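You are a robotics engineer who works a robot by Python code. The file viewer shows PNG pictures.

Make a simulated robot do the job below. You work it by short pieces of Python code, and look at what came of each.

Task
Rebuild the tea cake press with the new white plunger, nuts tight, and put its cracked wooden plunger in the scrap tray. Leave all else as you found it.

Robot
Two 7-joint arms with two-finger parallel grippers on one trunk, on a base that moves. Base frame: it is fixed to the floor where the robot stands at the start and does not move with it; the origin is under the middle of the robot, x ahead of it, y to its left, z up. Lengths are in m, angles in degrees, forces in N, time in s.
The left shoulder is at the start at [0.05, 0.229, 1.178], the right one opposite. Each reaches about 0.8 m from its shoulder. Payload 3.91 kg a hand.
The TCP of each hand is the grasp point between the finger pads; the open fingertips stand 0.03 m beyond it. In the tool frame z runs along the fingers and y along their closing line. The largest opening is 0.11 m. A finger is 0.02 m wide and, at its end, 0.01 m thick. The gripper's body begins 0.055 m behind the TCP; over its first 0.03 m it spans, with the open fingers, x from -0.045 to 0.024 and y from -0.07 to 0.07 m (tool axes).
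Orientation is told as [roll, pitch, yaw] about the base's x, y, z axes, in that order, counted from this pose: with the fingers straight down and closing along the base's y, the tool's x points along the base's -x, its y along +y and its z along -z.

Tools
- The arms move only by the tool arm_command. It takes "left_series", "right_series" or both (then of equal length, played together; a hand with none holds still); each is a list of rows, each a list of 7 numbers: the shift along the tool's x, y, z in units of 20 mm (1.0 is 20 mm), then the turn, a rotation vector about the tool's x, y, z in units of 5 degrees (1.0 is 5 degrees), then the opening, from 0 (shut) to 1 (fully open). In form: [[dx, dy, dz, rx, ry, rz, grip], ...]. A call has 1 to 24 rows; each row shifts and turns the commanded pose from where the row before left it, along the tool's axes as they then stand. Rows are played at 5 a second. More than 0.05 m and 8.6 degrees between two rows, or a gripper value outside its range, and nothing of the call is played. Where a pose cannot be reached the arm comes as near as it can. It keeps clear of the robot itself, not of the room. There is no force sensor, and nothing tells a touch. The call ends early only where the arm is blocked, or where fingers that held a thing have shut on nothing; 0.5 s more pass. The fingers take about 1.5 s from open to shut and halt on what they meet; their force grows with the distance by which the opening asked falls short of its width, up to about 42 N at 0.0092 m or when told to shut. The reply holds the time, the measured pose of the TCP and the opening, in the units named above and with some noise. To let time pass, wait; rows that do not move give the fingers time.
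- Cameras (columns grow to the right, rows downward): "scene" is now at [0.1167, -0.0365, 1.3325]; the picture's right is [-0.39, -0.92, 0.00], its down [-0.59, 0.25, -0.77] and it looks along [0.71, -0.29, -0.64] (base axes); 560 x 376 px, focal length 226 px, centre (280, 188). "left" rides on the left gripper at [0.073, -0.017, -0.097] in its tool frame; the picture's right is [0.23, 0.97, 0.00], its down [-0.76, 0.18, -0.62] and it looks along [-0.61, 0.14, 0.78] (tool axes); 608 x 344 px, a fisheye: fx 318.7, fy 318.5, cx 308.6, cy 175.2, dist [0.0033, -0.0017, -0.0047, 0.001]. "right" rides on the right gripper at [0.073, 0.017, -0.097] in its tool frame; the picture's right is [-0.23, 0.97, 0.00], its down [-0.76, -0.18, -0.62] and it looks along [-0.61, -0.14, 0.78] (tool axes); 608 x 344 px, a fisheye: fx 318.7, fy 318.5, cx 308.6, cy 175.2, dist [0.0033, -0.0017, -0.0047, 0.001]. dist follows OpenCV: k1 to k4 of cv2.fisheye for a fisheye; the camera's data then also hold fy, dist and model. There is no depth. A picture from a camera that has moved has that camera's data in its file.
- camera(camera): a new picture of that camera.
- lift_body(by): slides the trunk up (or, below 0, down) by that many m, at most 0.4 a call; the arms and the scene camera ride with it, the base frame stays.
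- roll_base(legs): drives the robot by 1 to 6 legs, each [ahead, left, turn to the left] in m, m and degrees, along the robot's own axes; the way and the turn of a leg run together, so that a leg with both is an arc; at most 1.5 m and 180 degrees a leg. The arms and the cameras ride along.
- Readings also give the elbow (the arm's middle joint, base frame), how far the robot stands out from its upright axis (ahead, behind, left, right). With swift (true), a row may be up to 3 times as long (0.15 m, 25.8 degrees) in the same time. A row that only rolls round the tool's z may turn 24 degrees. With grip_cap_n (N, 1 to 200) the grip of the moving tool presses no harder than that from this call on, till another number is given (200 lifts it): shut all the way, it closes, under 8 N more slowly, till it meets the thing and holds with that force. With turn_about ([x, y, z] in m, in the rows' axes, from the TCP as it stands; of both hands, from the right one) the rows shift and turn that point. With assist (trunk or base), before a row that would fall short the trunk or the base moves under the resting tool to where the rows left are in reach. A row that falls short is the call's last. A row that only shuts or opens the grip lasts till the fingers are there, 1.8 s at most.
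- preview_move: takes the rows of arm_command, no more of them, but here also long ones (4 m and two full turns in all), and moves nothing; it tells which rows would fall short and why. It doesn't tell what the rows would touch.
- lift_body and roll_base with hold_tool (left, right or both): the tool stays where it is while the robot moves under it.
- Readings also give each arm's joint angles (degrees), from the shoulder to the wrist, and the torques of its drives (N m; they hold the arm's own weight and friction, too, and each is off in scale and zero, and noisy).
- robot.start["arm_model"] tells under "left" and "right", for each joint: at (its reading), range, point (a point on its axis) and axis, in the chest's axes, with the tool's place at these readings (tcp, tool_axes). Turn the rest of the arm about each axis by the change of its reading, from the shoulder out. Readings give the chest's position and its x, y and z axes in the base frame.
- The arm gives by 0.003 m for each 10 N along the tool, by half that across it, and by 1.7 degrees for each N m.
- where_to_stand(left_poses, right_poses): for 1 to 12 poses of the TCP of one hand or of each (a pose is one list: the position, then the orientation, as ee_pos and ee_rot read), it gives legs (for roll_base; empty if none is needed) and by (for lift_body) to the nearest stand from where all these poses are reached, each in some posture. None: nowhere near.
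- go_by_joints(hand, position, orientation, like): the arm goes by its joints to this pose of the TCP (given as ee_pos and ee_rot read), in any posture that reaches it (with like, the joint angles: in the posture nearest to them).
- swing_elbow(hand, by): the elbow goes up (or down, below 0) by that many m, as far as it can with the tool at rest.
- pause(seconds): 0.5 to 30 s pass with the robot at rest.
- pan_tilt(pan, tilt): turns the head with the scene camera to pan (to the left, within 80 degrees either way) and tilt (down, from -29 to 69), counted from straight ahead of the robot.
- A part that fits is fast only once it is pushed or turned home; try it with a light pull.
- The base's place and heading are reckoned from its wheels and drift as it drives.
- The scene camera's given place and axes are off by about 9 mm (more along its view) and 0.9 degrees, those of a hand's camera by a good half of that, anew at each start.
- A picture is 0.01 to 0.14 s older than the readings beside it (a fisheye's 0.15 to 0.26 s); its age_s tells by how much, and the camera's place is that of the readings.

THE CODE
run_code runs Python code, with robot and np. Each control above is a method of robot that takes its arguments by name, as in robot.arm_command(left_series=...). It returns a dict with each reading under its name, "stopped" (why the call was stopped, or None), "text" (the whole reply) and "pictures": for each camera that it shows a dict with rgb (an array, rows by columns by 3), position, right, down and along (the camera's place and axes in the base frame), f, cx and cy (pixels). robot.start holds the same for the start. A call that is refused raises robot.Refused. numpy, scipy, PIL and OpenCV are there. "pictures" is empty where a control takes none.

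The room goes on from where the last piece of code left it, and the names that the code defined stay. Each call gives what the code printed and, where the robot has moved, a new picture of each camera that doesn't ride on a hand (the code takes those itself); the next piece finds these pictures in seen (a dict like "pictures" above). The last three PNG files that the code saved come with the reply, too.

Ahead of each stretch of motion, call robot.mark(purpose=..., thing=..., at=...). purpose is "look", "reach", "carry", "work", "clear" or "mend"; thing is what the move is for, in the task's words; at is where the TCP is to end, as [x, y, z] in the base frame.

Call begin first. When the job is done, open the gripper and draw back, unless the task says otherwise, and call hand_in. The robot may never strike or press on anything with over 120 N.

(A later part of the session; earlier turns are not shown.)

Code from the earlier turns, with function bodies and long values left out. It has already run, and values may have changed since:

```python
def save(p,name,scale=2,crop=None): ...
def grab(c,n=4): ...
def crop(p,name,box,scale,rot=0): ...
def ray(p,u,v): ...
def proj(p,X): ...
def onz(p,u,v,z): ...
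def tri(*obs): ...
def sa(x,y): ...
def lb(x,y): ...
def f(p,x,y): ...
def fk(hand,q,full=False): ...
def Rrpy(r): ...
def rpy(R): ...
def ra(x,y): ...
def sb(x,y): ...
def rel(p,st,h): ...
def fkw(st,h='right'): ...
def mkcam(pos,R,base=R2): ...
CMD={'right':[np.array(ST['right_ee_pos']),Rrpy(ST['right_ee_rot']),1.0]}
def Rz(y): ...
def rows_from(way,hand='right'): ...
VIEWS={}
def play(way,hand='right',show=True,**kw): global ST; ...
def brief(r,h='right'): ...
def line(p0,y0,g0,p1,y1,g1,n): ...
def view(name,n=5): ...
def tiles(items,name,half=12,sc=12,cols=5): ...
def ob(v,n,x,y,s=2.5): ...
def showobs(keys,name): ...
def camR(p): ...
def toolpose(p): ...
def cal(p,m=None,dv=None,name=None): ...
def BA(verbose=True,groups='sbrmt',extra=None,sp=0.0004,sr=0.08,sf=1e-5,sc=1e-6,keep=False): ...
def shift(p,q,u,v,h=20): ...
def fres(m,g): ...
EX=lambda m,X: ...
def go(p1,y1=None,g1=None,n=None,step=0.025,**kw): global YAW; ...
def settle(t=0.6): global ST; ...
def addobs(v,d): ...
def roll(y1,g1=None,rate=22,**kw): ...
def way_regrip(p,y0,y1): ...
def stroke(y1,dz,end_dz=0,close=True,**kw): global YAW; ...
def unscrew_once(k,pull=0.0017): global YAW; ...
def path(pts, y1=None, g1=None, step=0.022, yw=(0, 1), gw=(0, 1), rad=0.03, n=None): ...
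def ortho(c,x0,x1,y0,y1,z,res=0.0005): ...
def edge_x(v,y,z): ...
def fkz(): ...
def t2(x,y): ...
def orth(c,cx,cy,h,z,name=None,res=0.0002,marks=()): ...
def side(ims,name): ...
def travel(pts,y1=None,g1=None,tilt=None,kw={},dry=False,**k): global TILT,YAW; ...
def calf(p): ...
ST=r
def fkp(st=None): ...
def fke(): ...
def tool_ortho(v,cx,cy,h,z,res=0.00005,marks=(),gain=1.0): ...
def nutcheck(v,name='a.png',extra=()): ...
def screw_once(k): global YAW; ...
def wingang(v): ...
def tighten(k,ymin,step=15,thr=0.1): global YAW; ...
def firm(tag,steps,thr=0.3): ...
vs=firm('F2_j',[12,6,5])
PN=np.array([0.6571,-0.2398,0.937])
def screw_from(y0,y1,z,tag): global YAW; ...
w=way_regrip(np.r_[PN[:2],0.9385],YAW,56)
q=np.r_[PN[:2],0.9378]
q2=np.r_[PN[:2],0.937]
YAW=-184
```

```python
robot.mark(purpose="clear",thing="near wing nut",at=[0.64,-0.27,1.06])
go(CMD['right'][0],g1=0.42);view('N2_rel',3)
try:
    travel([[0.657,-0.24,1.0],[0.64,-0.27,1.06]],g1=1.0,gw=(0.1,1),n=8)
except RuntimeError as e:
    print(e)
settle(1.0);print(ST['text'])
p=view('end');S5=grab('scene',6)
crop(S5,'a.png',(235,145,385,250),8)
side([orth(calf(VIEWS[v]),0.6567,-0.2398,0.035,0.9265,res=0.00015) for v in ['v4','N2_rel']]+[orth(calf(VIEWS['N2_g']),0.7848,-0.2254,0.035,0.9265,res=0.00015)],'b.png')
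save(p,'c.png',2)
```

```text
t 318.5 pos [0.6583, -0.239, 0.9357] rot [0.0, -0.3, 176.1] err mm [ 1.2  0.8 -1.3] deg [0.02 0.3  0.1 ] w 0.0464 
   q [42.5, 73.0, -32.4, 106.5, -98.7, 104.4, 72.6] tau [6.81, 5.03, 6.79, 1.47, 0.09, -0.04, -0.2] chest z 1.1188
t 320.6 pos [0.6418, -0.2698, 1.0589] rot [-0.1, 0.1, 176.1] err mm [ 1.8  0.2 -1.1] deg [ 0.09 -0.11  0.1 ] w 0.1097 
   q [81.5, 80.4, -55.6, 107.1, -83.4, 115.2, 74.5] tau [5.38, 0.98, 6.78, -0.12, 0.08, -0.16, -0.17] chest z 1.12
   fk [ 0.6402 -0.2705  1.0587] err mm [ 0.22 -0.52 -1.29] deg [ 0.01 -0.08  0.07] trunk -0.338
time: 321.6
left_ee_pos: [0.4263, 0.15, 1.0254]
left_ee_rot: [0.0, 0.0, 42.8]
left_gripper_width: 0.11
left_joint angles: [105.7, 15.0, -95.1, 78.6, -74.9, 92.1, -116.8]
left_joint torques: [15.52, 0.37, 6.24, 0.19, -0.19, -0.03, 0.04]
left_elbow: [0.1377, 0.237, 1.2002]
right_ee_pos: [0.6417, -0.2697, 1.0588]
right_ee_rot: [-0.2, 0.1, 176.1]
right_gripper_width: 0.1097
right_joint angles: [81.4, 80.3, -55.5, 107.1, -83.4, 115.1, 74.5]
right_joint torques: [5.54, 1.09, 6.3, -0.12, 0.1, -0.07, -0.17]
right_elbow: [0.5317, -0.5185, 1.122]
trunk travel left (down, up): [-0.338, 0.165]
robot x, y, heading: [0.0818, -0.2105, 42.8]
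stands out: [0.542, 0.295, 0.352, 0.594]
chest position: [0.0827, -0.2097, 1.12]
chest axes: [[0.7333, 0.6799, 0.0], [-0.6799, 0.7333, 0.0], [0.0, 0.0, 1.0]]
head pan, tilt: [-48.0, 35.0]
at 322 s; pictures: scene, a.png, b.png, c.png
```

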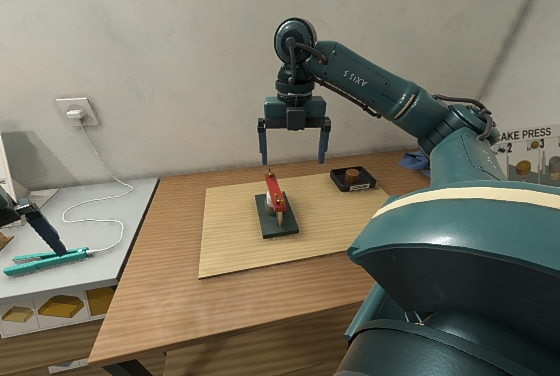

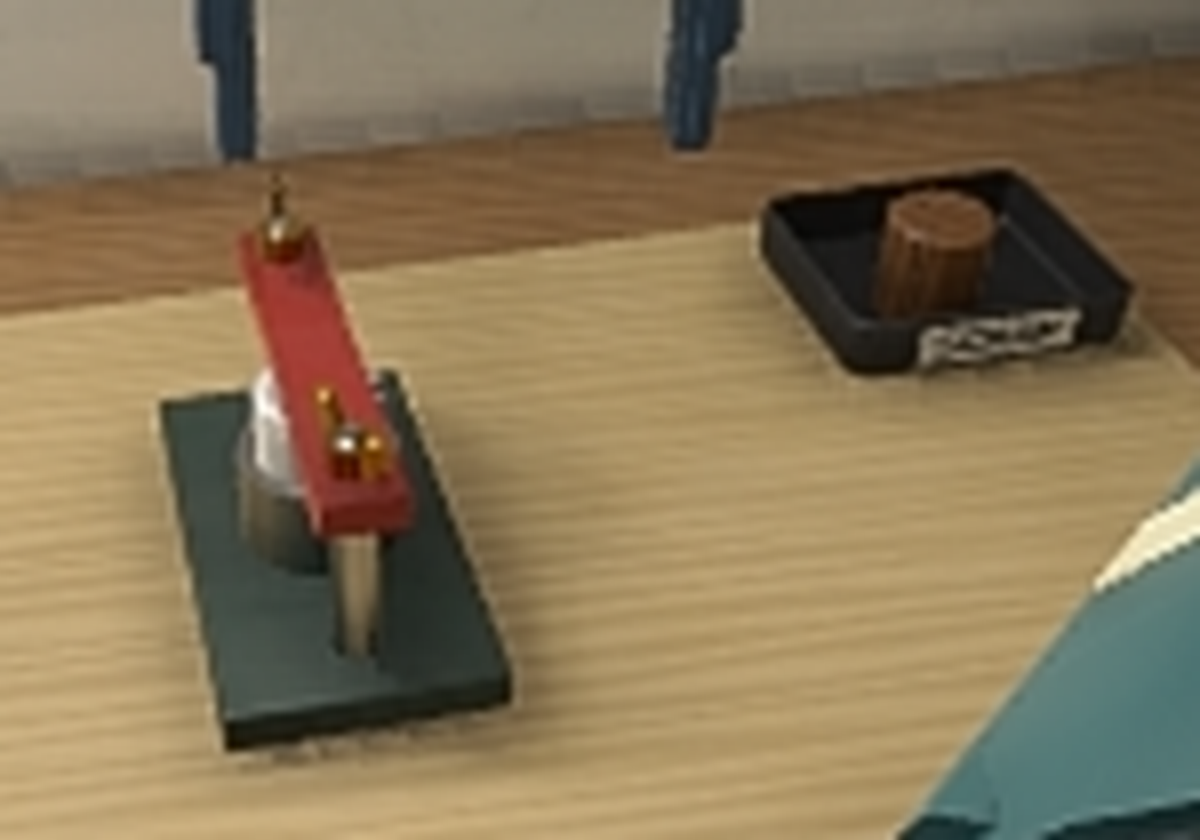

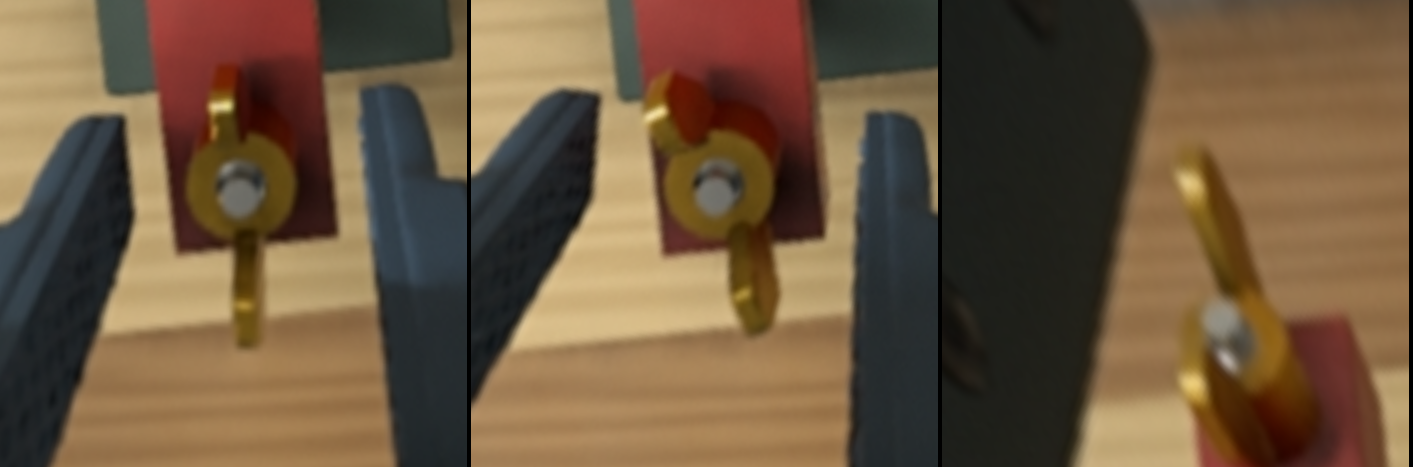

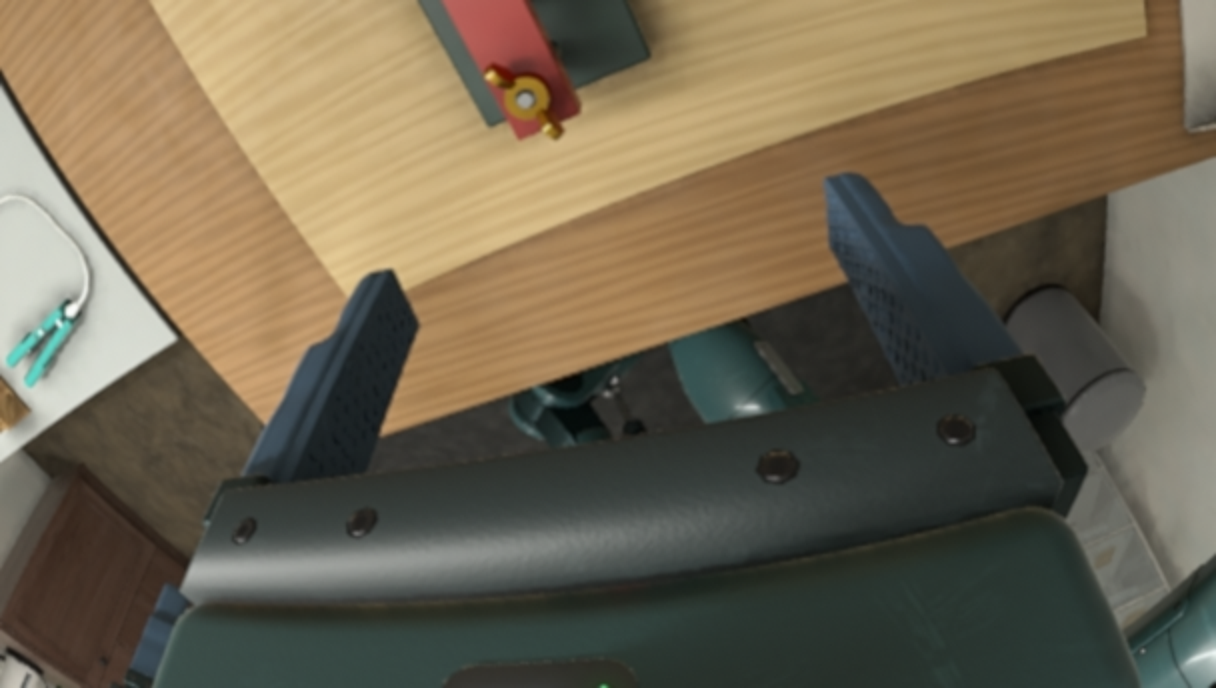

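Request:
hand_in()

```text
Handed in.
```

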